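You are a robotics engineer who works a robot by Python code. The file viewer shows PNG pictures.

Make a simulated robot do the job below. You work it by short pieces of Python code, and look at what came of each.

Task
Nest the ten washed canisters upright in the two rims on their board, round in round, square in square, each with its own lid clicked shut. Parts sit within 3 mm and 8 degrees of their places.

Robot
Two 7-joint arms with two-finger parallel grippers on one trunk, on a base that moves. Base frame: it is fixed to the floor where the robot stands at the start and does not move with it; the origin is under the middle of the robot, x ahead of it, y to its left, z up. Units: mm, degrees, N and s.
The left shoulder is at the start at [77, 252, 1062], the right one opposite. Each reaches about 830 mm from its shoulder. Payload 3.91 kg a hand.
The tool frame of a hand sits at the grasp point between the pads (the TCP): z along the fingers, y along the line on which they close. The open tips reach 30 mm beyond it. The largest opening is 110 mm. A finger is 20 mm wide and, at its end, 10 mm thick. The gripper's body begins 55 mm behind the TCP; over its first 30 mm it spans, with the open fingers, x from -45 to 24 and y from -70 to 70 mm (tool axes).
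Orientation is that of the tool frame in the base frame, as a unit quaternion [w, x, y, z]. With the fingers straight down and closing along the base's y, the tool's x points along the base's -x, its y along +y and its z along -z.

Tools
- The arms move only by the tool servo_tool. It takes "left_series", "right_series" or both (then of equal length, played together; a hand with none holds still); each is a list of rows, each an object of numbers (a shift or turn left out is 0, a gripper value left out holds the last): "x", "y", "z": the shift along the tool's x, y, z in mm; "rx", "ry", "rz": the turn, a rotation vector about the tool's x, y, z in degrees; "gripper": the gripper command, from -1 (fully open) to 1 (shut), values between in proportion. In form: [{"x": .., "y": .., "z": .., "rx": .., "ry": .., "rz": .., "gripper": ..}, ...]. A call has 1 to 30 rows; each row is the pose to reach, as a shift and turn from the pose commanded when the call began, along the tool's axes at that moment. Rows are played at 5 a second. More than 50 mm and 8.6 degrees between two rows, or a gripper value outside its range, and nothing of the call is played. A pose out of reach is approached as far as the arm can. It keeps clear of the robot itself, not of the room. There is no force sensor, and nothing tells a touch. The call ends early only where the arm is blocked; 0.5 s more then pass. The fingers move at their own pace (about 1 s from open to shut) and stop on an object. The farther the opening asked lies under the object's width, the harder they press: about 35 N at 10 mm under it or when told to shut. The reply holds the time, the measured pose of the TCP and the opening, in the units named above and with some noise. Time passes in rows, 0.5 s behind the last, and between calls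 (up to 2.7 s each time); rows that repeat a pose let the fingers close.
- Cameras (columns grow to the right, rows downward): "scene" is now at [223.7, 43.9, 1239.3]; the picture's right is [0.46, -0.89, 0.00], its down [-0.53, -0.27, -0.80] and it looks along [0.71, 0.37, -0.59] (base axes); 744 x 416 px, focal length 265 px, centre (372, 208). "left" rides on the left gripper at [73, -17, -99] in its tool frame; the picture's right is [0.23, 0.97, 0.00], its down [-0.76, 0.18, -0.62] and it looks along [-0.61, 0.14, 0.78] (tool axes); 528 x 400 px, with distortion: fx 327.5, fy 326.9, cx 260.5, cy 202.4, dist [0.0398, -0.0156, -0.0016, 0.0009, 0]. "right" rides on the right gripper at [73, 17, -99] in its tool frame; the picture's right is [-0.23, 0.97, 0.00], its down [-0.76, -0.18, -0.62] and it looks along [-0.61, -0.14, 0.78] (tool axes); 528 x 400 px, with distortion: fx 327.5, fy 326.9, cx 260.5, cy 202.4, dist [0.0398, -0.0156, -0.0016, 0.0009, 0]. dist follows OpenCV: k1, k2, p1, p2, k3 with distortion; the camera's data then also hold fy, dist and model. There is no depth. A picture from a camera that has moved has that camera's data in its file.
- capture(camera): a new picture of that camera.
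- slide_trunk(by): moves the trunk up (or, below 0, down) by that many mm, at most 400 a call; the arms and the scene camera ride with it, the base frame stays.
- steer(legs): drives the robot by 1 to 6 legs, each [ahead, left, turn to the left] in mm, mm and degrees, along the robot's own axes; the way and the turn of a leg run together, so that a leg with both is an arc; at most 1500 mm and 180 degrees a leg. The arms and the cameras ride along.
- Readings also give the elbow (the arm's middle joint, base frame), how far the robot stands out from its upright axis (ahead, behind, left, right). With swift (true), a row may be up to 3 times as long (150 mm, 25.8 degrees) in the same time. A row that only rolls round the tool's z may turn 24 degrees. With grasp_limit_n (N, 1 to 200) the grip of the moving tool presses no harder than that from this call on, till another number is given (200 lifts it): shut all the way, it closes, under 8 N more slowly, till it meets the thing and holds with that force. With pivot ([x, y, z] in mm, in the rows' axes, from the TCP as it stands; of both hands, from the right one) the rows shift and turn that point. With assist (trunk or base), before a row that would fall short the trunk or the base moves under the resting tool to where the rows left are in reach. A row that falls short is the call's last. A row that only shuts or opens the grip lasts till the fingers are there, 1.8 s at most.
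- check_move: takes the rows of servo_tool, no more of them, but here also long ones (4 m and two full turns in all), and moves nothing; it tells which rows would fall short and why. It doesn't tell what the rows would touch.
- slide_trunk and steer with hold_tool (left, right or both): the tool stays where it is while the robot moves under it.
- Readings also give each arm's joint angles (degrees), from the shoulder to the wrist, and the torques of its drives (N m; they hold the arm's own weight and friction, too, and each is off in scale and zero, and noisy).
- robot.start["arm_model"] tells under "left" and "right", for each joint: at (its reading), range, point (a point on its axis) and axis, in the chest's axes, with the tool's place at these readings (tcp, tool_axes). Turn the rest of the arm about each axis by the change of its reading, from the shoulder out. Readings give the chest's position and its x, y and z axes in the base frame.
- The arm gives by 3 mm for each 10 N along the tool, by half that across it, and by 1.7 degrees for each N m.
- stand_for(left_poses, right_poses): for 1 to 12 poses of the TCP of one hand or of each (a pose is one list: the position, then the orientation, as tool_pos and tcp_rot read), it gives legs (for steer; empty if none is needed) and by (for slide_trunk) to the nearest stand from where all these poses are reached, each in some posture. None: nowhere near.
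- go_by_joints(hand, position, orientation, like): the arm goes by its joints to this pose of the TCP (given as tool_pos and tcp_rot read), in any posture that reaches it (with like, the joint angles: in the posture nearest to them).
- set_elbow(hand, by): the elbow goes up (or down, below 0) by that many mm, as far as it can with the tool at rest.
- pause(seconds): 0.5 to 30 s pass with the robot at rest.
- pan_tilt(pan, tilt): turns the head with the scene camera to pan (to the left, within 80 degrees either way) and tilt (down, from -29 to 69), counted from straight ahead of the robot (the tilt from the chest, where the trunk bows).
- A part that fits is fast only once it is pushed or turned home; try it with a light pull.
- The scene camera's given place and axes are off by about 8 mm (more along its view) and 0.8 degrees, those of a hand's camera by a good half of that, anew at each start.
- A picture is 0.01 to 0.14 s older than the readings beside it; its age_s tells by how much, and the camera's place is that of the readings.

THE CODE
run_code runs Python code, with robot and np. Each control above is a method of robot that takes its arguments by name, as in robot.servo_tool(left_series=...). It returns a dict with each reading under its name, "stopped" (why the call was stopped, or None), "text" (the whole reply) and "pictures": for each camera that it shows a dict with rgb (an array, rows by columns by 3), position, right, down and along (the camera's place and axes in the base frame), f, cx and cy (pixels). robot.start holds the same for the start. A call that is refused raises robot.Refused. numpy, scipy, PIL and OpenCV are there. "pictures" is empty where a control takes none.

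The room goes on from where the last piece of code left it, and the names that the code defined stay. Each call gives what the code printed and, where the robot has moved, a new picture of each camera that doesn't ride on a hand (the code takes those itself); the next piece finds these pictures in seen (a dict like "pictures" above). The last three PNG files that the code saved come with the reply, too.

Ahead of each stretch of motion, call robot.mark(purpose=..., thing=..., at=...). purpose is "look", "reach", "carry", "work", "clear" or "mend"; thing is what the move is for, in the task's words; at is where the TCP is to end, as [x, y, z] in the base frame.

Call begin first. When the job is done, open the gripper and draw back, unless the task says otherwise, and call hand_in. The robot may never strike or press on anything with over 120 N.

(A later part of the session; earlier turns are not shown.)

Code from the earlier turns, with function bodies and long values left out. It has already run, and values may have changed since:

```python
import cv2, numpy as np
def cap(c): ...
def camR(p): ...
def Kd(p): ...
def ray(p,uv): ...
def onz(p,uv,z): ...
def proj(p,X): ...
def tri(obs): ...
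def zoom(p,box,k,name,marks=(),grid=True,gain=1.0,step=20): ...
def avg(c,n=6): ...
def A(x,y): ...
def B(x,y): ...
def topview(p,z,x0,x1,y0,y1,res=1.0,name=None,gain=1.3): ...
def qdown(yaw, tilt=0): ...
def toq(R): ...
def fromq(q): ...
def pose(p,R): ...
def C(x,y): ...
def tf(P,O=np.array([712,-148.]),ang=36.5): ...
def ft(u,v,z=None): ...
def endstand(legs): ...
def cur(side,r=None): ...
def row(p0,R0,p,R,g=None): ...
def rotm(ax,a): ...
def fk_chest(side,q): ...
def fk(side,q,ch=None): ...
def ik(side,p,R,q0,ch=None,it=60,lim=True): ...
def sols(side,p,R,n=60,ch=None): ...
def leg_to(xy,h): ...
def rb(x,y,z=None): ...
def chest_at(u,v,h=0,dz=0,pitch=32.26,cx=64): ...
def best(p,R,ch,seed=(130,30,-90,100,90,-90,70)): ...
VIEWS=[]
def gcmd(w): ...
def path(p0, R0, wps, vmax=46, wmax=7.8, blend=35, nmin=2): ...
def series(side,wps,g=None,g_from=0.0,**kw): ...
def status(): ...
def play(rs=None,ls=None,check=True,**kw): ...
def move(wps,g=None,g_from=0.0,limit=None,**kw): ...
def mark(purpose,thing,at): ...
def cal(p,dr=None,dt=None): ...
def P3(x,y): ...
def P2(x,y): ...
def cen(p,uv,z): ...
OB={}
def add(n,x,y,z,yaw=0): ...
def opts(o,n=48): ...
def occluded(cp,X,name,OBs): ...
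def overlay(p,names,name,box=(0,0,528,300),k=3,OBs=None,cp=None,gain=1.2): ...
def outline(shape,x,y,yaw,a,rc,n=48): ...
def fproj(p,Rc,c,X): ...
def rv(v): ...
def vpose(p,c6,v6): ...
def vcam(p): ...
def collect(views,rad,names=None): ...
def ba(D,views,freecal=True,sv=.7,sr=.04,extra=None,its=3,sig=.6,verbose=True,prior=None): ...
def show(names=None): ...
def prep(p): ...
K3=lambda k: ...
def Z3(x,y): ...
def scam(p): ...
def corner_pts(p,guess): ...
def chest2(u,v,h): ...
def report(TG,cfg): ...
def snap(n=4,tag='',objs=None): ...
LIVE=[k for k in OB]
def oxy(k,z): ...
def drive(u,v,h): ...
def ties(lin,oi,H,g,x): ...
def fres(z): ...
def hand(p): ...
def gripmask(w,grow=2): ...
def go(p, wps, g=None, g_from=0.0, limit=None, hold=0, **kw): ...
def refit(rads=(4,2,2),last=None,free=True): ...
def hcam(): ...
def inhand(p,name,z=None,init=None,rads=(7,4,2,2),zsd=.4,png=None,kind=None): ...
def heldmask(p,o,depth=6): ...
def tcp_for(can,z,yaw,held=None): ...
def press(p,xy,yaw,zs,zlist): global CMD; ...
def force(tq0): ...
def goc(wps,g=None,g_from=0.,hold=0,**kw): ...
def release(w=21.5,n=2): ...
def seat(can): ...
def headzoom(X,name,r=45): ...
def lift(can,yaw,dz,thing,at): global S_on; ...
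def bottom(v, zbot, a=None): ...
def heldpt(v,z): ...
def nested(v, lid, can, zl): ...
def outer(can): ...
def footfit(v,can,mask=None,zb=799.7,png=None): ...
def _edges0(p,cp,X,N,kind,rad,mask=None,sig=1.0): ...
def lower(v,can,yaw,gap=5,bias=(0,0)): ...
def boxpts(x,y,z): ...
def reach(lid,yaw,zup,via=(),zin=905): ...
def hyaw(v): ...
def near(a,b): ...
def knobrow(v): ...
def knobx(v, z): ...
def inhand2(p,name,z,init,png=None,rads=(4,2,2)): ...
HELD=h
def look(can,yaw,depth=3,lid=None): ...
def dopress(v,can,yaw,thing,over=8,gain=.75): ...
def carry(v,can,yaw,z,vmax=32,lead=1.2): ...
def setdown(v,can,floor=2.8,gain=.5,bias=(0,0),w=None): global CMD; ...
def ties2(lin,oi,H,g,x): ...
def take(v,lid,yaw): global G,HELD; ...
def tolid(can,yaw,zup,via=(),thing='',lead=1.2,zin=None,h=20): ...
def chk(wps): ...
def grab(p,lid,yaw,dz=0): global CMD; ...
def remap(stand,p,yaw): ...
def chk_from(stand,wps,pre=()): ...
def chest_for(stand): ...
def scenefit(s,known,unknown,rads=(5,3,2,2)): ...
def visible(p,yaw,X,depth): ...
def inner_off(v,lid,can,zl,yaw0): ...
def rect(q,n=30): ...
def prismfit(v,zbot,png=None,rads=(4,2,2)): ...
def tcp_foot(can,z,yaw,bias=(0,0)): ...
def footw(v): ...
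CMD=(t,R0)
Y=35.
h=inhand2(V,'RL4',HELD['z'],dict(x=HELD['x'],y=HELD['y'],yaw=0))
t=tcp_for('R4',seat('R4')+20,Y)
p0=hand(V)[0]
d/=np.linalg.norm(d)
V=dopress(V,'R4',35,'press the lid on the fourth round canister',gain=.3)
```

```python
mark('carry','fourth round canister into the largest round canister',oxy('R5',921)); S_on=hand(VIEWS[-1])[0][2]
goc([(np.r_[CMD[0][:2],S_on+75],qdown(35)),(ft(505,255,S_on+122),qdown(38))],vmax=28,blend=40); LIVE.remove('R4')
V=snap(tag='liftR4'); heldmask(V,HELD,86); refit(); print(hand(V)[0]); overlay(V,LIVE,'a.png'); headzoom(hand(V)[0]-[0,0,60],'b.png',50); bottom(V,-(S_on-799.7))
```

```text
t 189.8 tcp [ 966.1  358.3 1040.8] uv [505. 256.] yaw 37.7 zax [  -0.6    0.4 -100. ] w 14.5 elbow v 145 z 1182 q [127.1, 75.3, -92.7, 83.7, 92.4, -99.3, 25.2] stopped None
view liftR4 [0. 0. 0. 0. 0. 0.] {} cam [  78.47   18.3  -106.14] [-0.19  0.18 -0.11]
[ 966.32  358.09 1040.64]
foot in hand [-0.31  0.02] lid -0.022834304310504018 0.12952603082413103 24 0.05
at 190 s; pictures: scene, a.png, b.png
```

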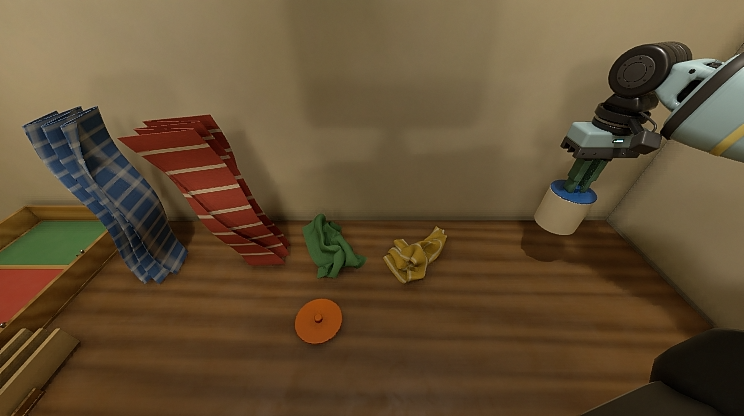

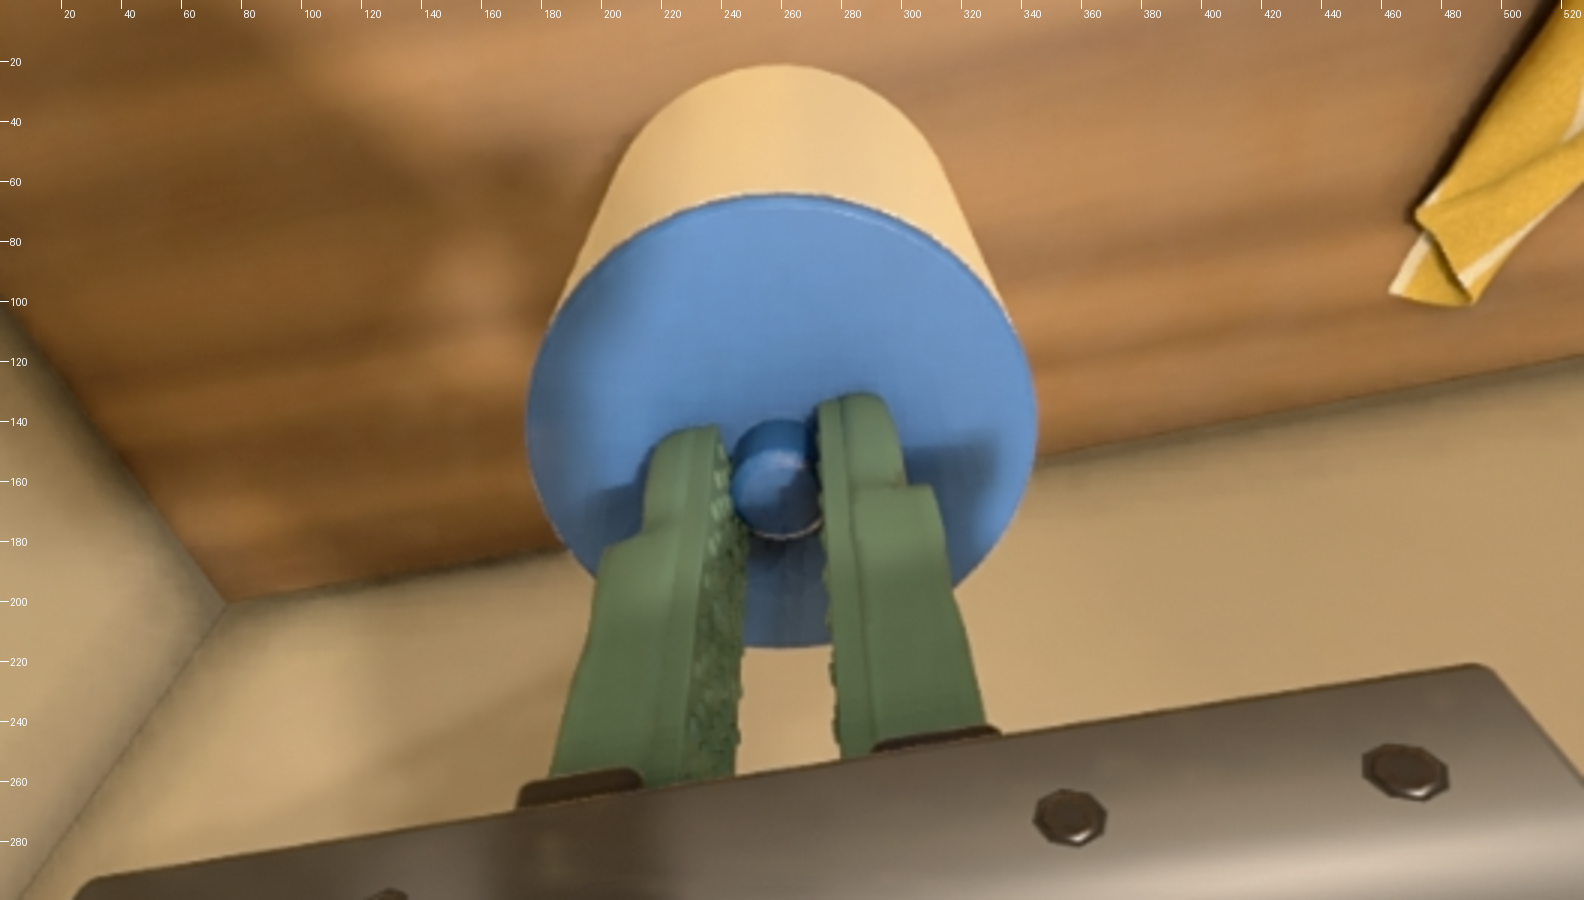

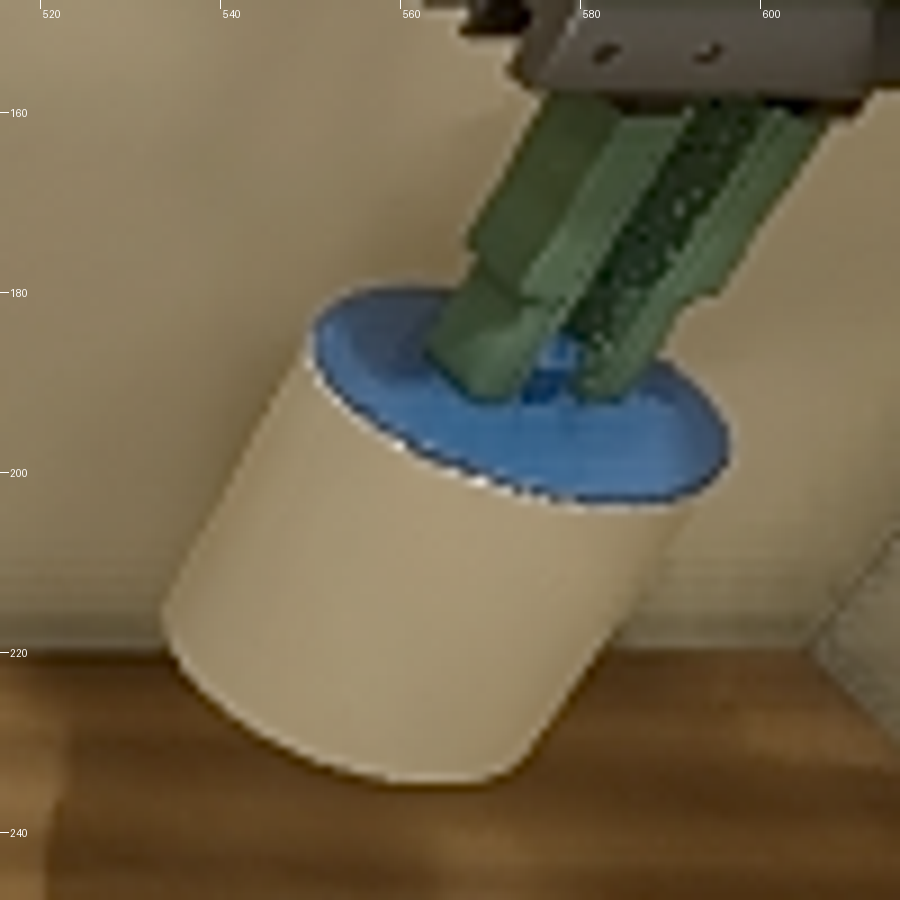

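```python
drive(-228,715,4.5)
Y=35.; carry(None,'R5',Y,S_on+103+10,lead=0.); V=look('R5',Y,depth=86); footfit(V,'R5'); print(tcp_for('R5',0,Y)); headzoom(hand(V)[0]-[0,0,110],'b.png',60)
```

```text
base [-233.37  713.83] 4.600000000000001
t 192.0 tcp [ 818.1  181.9 1038.8] uv [282. 202.] yaw 24.4 zax [  -0.6    0.7 -100. ] w 14.5 elbow v 160 z 1178 q [127.0, 75.4, -92.7, 83.7, 92.4, -99.3, 25.1] stopped None
t 194.3 tcp [ 573.4  208.8 1032.6] uv [101. 369.] yaw 34.8 zax [   0.    0. -100.] w 14.5 elbow v 139 z 1166 q [125.2, 88.9, -85.6, 138.6, 101.3, -99.5, 56.9] stopped None
view overR5 [ 0.58  0.35  0.02  0.02 -0.03  0.02] {'R5': (18, 0.43), 'ringR': (48, 0.1)} cam [  78.48   18.28 -106.14] [-0.19  0.18 -0.11]
hand [ 574.23  209.75 1032.88] yaw 34.8 held at [ 574.08  209.88 1000.68] held yaw 34.8 seat 937.3158414944938
R5     [573.43 210.45 902.92  -8.64  45.6   18.24] uv [102. 371.] [0.23 0.18 0.47 6.79 0.09 3.  ]
foot R5 [573.43 210.45  -8.64] rim fit [573.43 210.45  -8.64] 0 0.0
[573.52 210.36   0.  ]
at 194 s; pictures: scene, a.png, b.png
```

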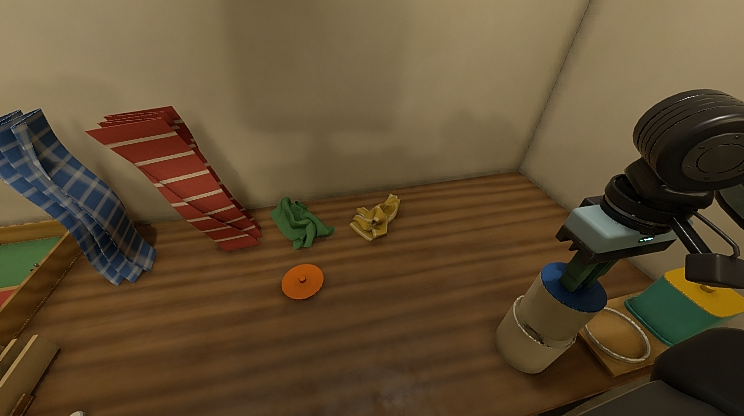

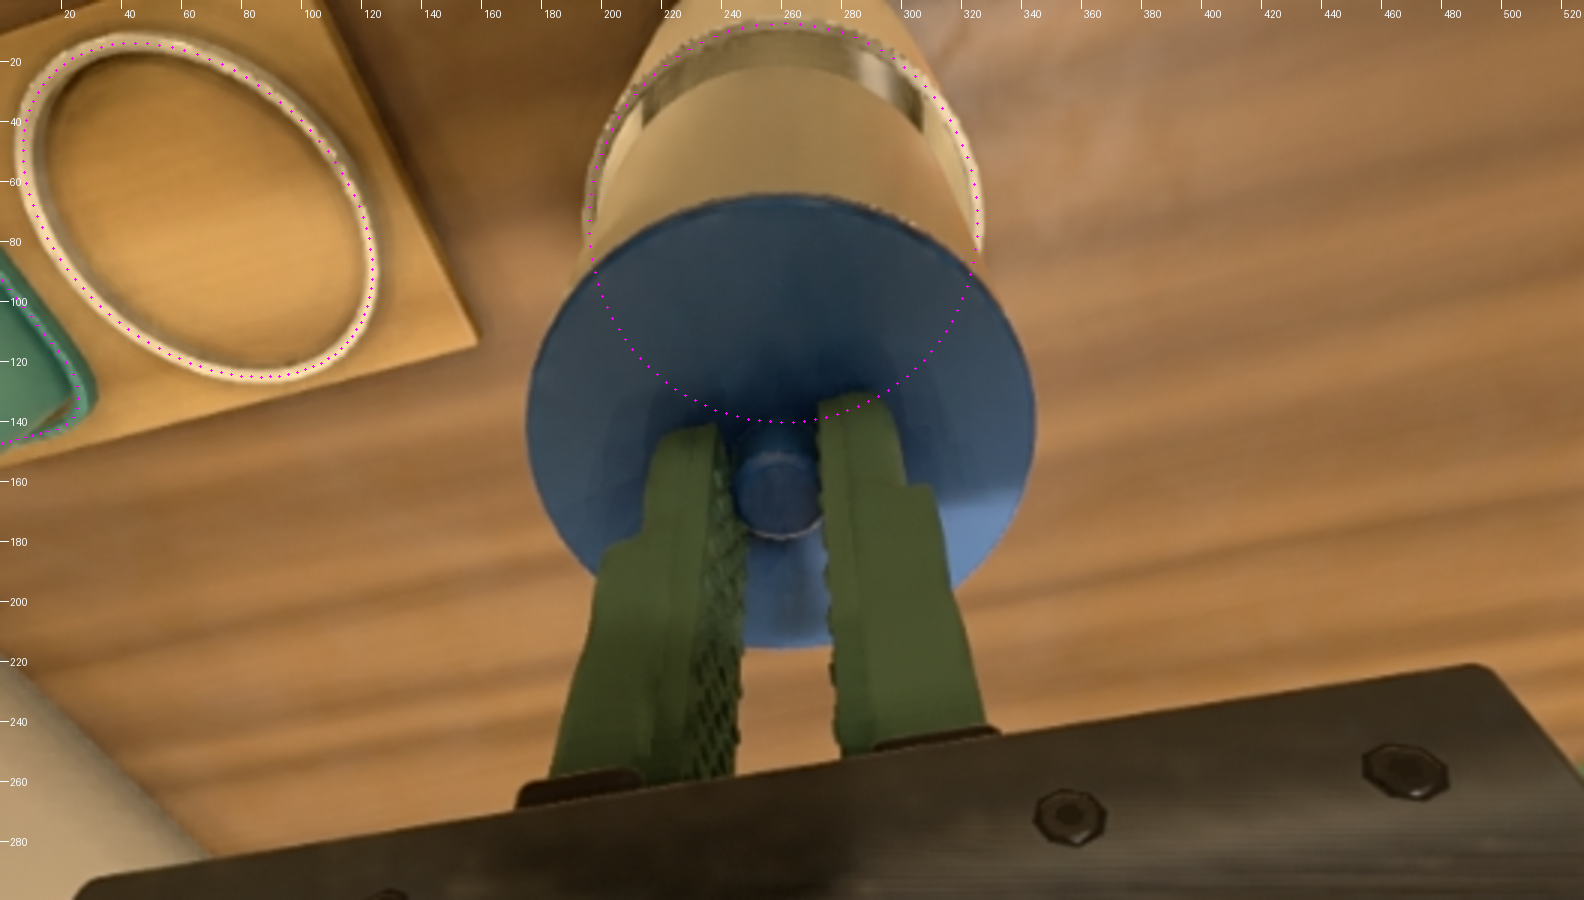

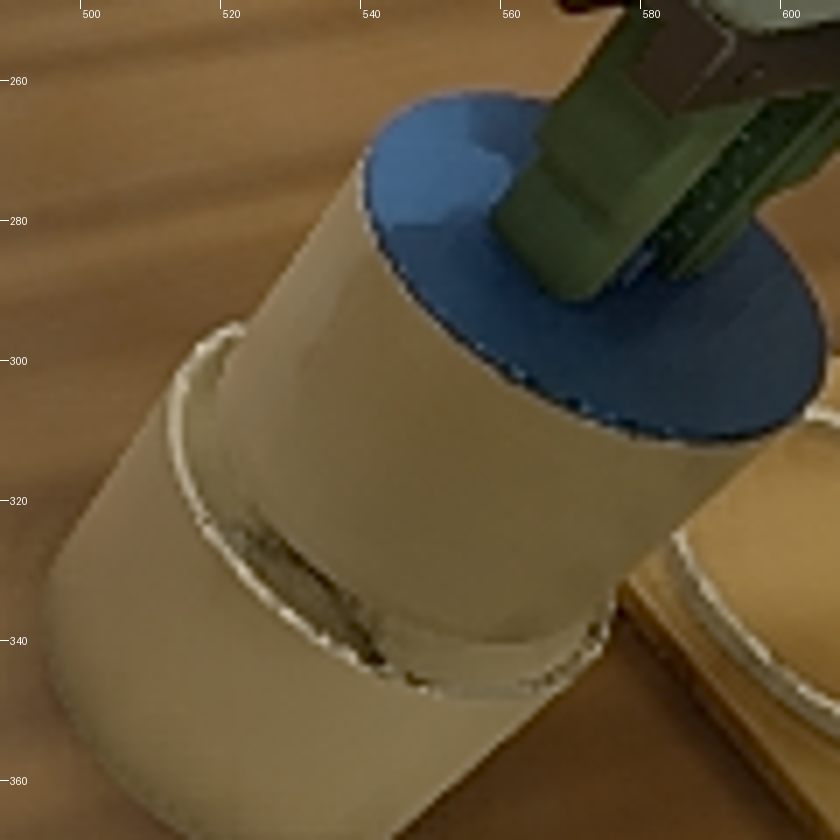

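```python
V=lower(V,'R5',Y,gap=4.5,bias=(-.2,.2))
```

```text
t 196.5 tcp [574.4 209.7 923.1] uv [102. 369.] yaw 35.3 zax [   0.3   -0.1 -100. ] w 14.5 elbow v 140 z 1149 q [110.2, 89.7, -95.1, 139.7, 82.5, -83.6, 56.1] stopped None
view inR5 [ 0.4  -0.71  0.4  -0.02 -0.02 -0.01] {'R5': (34, 0.44), 'ringR': (23, 0.09)} cam [  78.53   18.28 -106.14] [-0.2   0.18 -0.1 ]
hand [573.79 209.94 923.93] want [573.24 210.6  920.09] foot [573.52 210.15 835.74]
R5     [573.35 210.49 902.91  -7.82  45.58  18.24] uv [102. 371.] [0.22 0.17 0.46 5.1  0.07 3.  ]
at 197 s; pictures: scene, a.png
```

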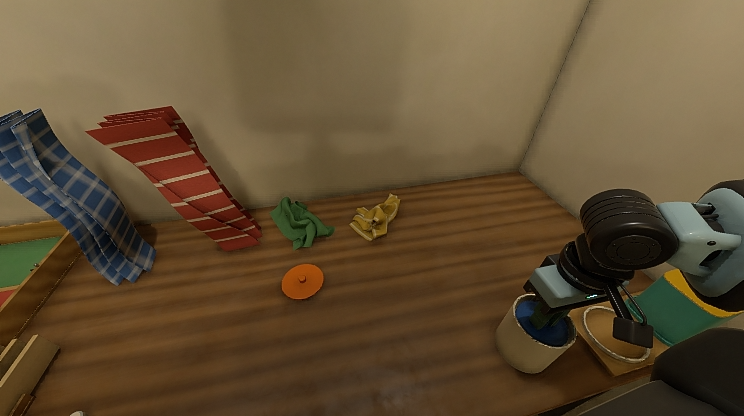

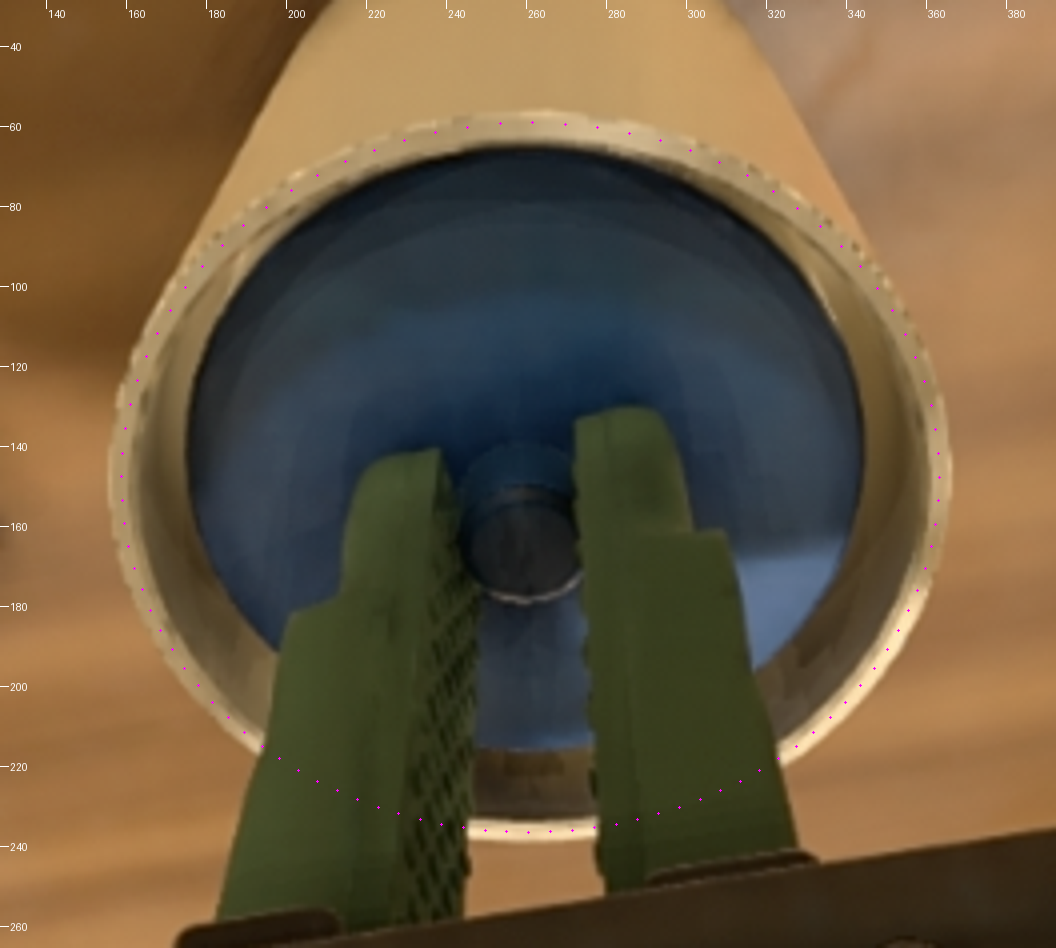

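```python
setdown(V,'R5',floor=3.2,gain=.4,bias=(-.5,.5),w=22); V=snap(tag='setR4'); refit(); print(hand(V)[0],heldpt(V,-32.2)-oxy('R5',0)); nested(V,'RL4','R5',OB['R5']['z']-14.2)
```

```text
shift [-0.26  0.33]
t 197.6 tcp [571.4 211.4 921.2] uv [101. 373.] yaw 35.3 zax [   0.2    0.1 -100. ] w 22.5 elbow v 138 z 1150 q [109.6, 89.5, -95.2, 139.6, 81.9, -83.2, 56.4] stopped None
view setR4 [ 0.36 -0.01  0.12  0.02 -0.01  0.01] {'R5': (34, 0.47), 'ringR': (21, 0.11)} cam [  78.54   18.27 -106.14] [-0.2   0.18 -0.1 ]
[572.57 210.92 921.31] [ -0.83   0.53 889.11]
inner minus outer: 0.52 -0.49 yaw 1.1 outer moved -0.08 0.02 [(np.int64(48), np.float64(0.33)), (np.int64(67), np.float64(0.47))]
at 198 s; pictures: scene, n.png
```

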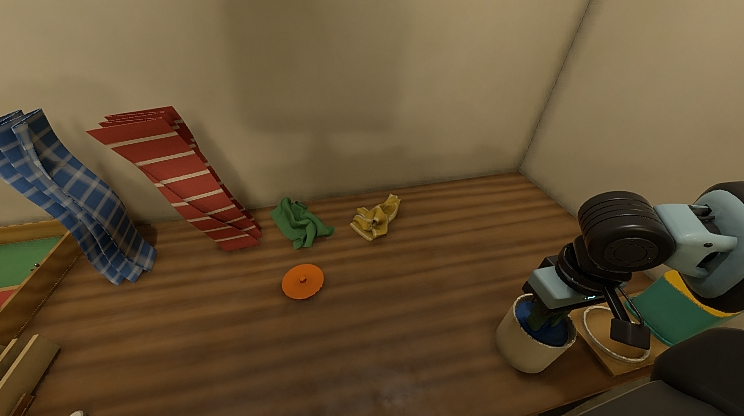

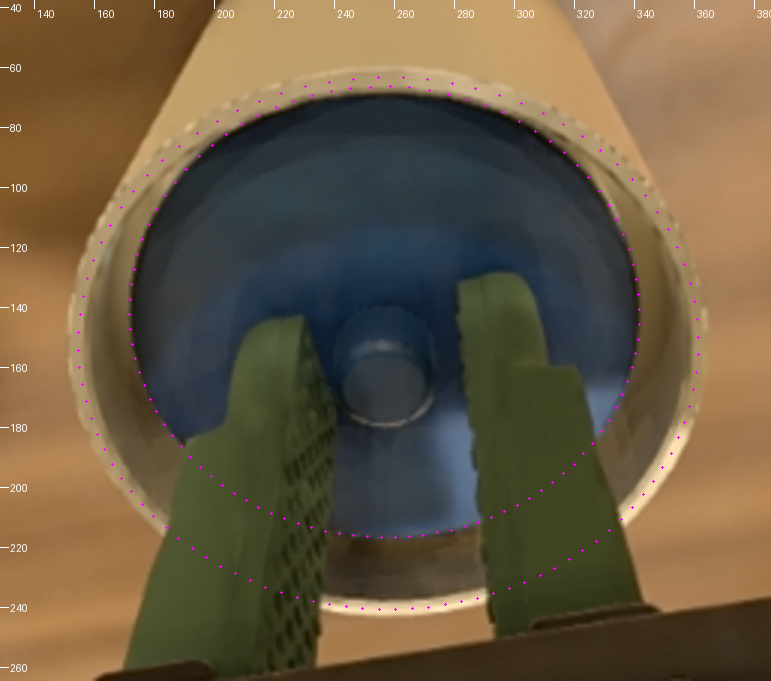

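```python
mark('reach','lid of the largest round canister',oxy('RL5',839.5))
V=reach('RL5',42,970,via=[(ft(230,560,960),qdown(39))],zin=900)
```

```text
t 201.1 tcp [528.  670.  856.8] uv [339. 767.] yaw 41.9 zax [   0.5   -0.2 -100. ] w 30.2 elbow v 514 z 1099 q [105.1, 1.3, -94.1, 58.0, 83.7, -81.4, 56.5] stopped None
view reachRL5 [-0.12  0.12  0.03  0.    0.    0.  ] {'RL5': (36, 0.51)} cam [  78.53   18.27 -106.14] [-0.2   0.18 -0.1 ]
[527.97 670.7  857.92] [528.73 670.61 840.  ]
RL5    [528.73 670.61 807.56   4.53  47.25  19.74] uv [340. 767.] [ 0.49  0.45  0.44 10.63  1.    3.  ]
at 201 s; pictures: scene, a.png
```

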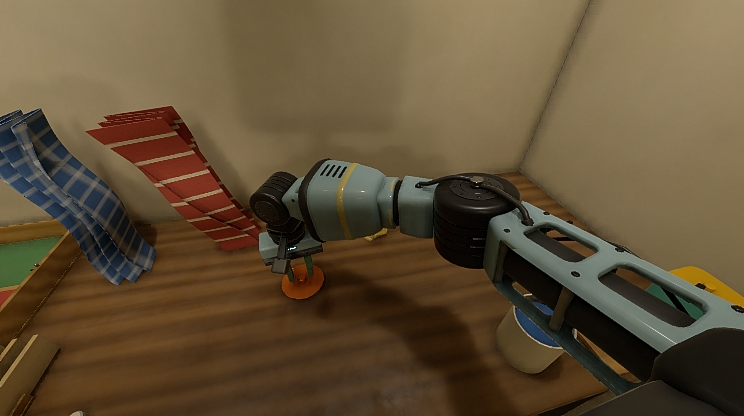

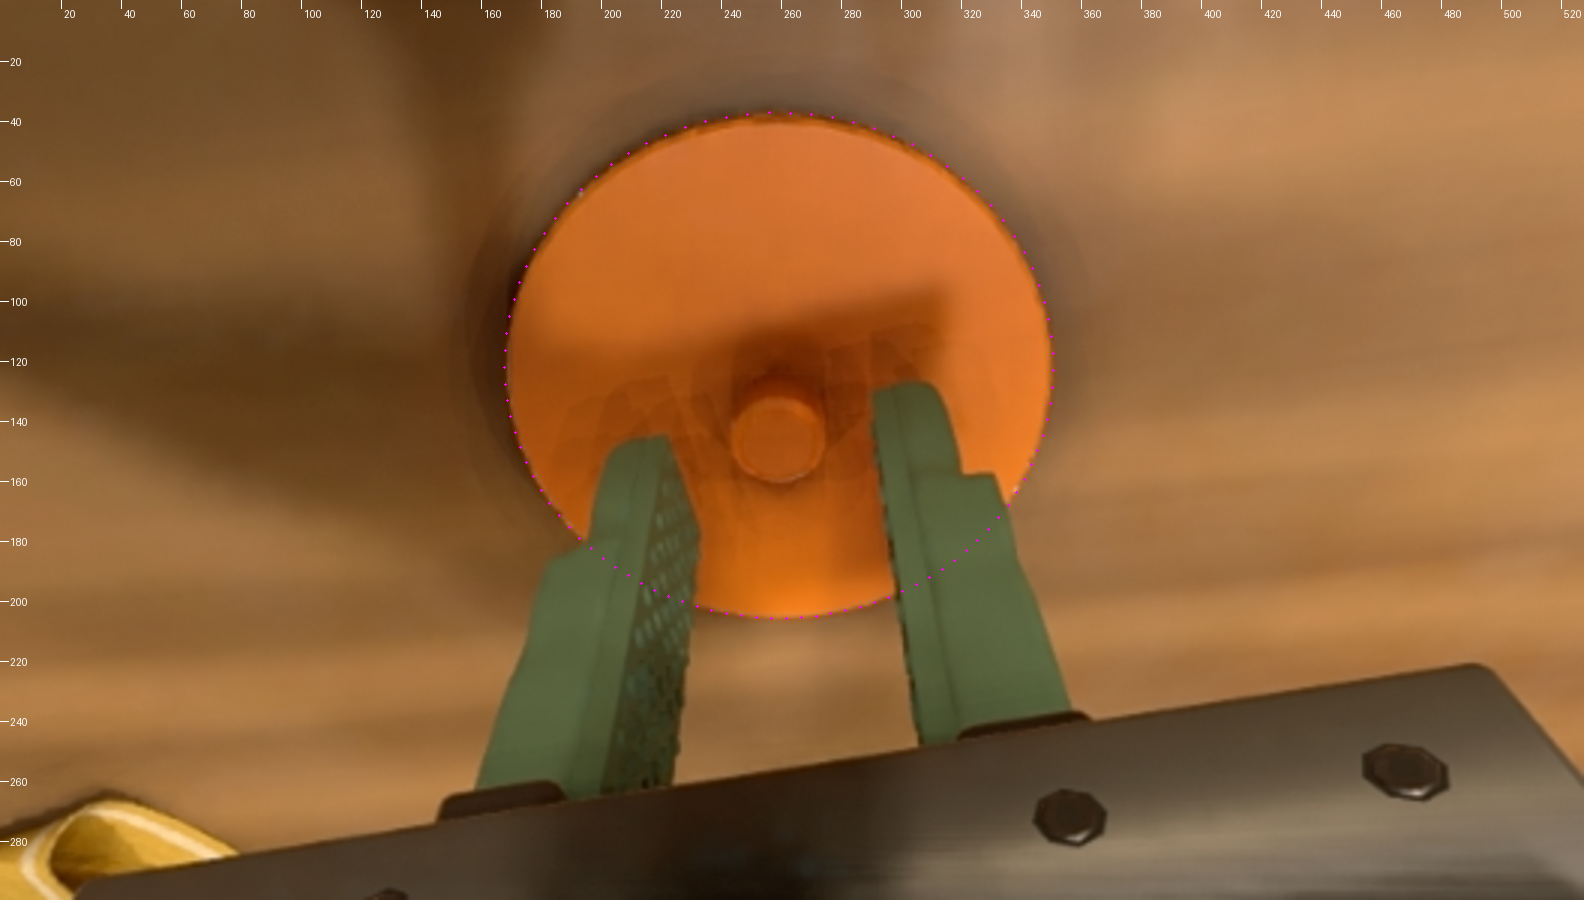

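```python
take(V,'RL5',42)
```

```text
t 202.5 tcp [528.6 670.2 839.4] uv [339. 767.] yaw 42.1 zax [   0.5   -0.2 -100. ] w 14.3 elbow v 517 z 1087 q [103.3, 0.6, -94.5, 56.1, 82.6, -79.9, 55.5] stopped None
hand [528.5  670.29 839.64]
in hand RL5 [ -0.19   0.16 -37.55] n 71 mad 0.53
z -32.435326252797154 expected yaw -37.55485768350584 knob -0.19558426238423043
at 203 s; pictures: scene, b.png
```

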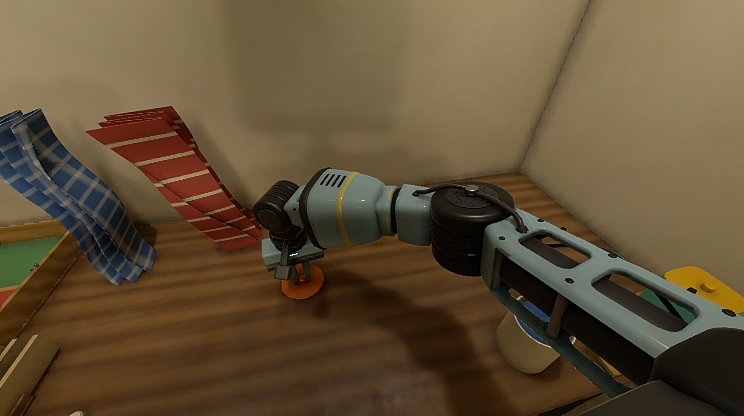

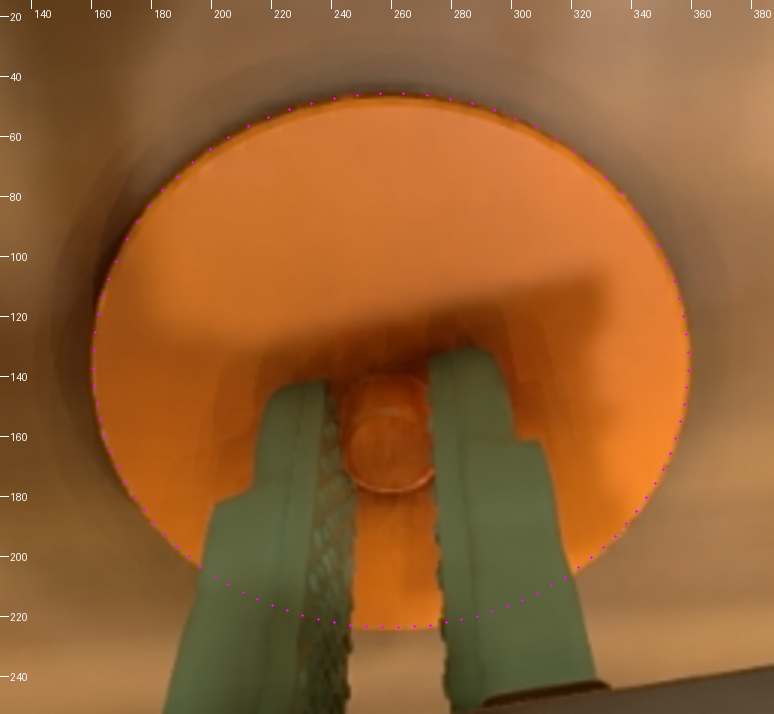

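```python
HELD['yaw']=0; Y=35.
tolid('R5',Y,900,via=[(ft(215,545,975),qdown(38))],thing='lid on the largest round canister',lead=0.,zin=980)
V=look('R5',Y,lid='RL5'); footfit(V,'R5')
```

```text
t 205.9 tcp [573.5 213.1 959. ] uv [103. 373.] yaw 35.2 zax [   0.3   -0.3 -100. ] w 14.3 elbow v 139 z 1154 q [110.9, 89.6, -87.2, 140.4, 88.8, -89.5, 56.7] stopped None
in hand RL5 [-0.22  0.12 -0.  ] n 70 mad 0.36
view overR5 [-0.28  0.01 -0.15  0.    0.01 -0.  ] {'ringR': (29, 0.1)} cam [  78.53   18.27 -106.14] [-0.2   0.18 -0.1 ]
hand [573.23 212.54 959.74] yaw 35.1 held at [573.05 212.34 927.3 ] held yaw 35.1 seat 937.5517213625832
R5     [573.31 210.49 902.92  -8.09  45.6   18.24] uv [102. 371.] [0.21 0.17 0.44 4.19 0.11 3.  ]
foot R5 [573.61 210.31  -8.09] rim fit [573.31 210.49  -8.09] 11 0.07
at 206 s; pictures: scene, a.png
```

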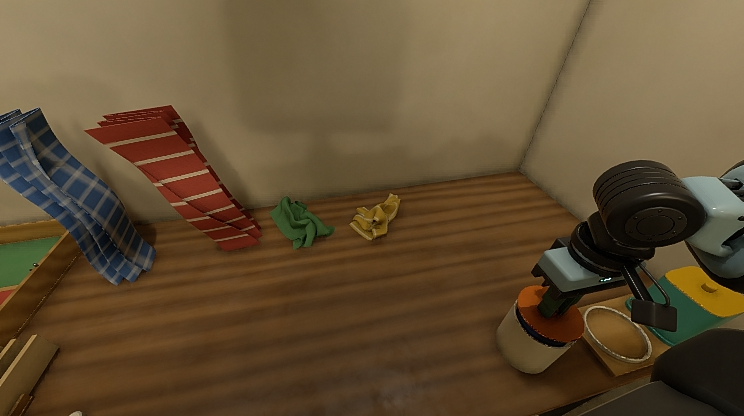

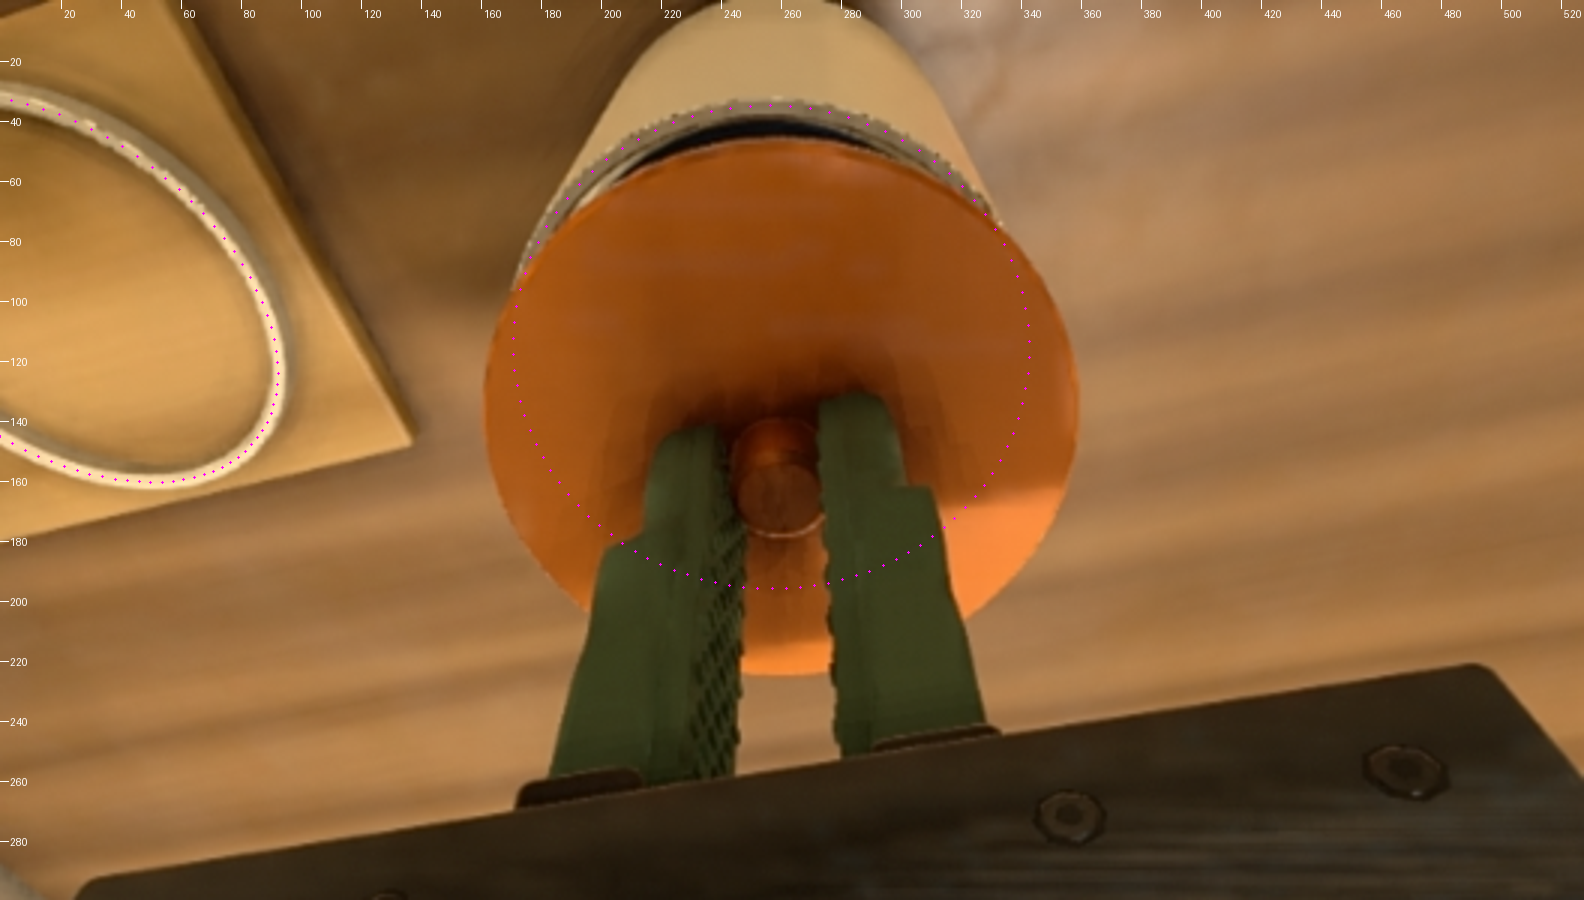

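```python
V=dopress(V,'R5',35,'press the lid on the largest round canister',gain=.8)
```

```text
shift [ 0.25 -1.82]
t 207.4 tcp [574.  212.2 937. ] uv [103. 372.] yaw 34.9 zax [   0.4    0.1 -100. ] w 14.3 elbow v 136 z 1152 q [107.5, 90.1, -89.1, 140.1, 84.7, -85.6, 56.2] stopped None
force [ -3.23  -1.49 -18.79]
view pressedR5 [-0.66 -0.79 -0.23 -0.02  0.03 -0.03] {'ringR': (25, 0.15)} cam [  78.55   18.28 -106.14] [-0.2   0.18 -0.1 ]
hand [573.73 210.91 937.73] held [573.62 210.98 905.29] can [573.31 210.53 905.13]
at 207 s; pictures: scene, a.png, b.png
```

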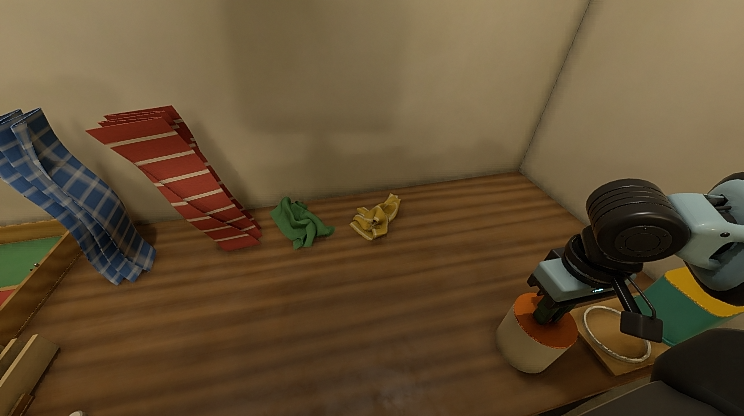

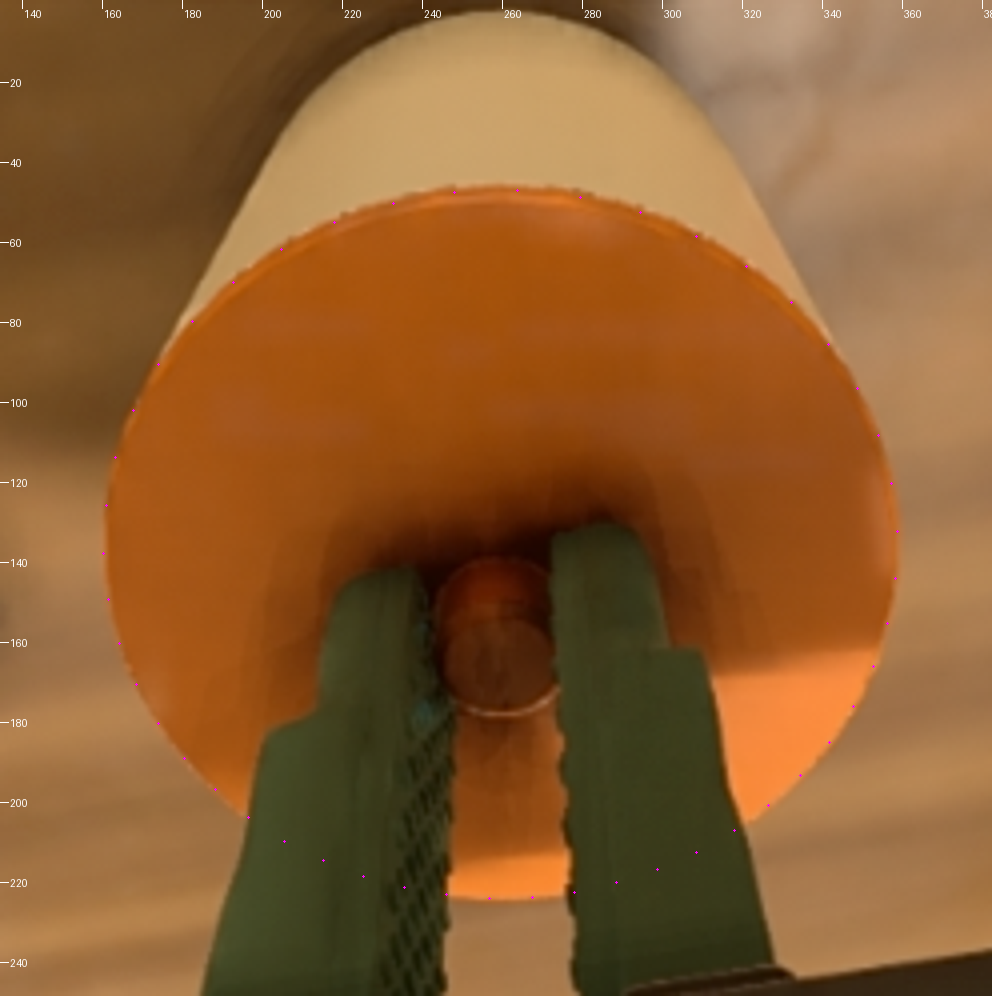

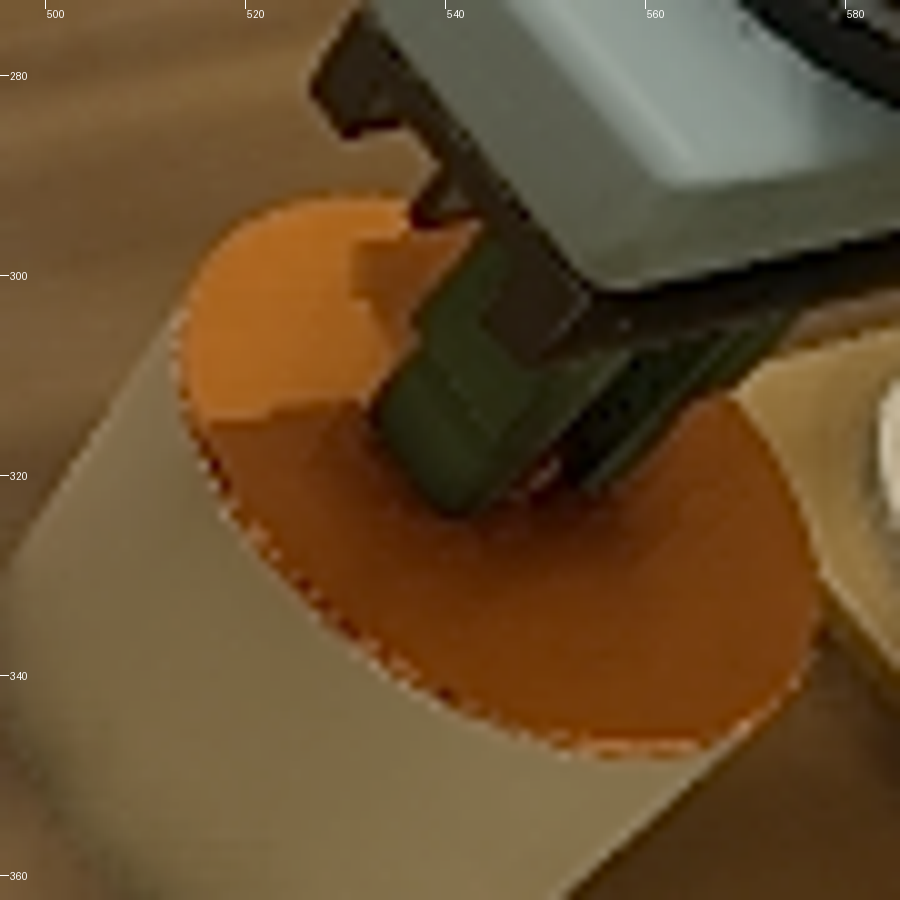

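```python
V=lift('R5',35,40,'round nest into the round rim',oxy('ringR',948)); bottom(V,-(S_on-799.7)); print(S_on)
prismfit(VIEWS[-2],-(S_on-799.9)); FOOT=prismfit(VIEWS[-1],-(S_on-799.9),'c.png')
```

```text
t 208.3 tcp [573.1 209.3 975.9] uv [101. 370.] yaw 35.2 zax [  -0.1    0.4 -100. ] w 14.3 elbow v 135 z 1154 q [111.1, 90.6, -83.2, 140.4, 92.2, -91.6, 55.8] stopped None
view liftR5 [ 0.35  0.02  0.26 -0.   -0.02  0.01] {'ringR': (31, 0.05)} cam [  78.56   18.28 -106.14] [-0.2   0.18 -0.1 ]
hand [573.81 209.16 977.51]
foot in hand [-0.69  0.1 ] lid -0.2203925814957109 0.11723882874258341 16 0.04
937.7266455709603
foot in hand [-0.76  0.05] n 44 25 25 res [np.float64(-0.1), np.float64(0.2), np.float64(-0.4)]
foot in hand [-0.73  0.15] n 44 25 25 res [np.float64(-0.09), np.float64(0.11), np.float64(-0.3)]
at 208 s; pictures: scene, a.png, b.png, c.png
```

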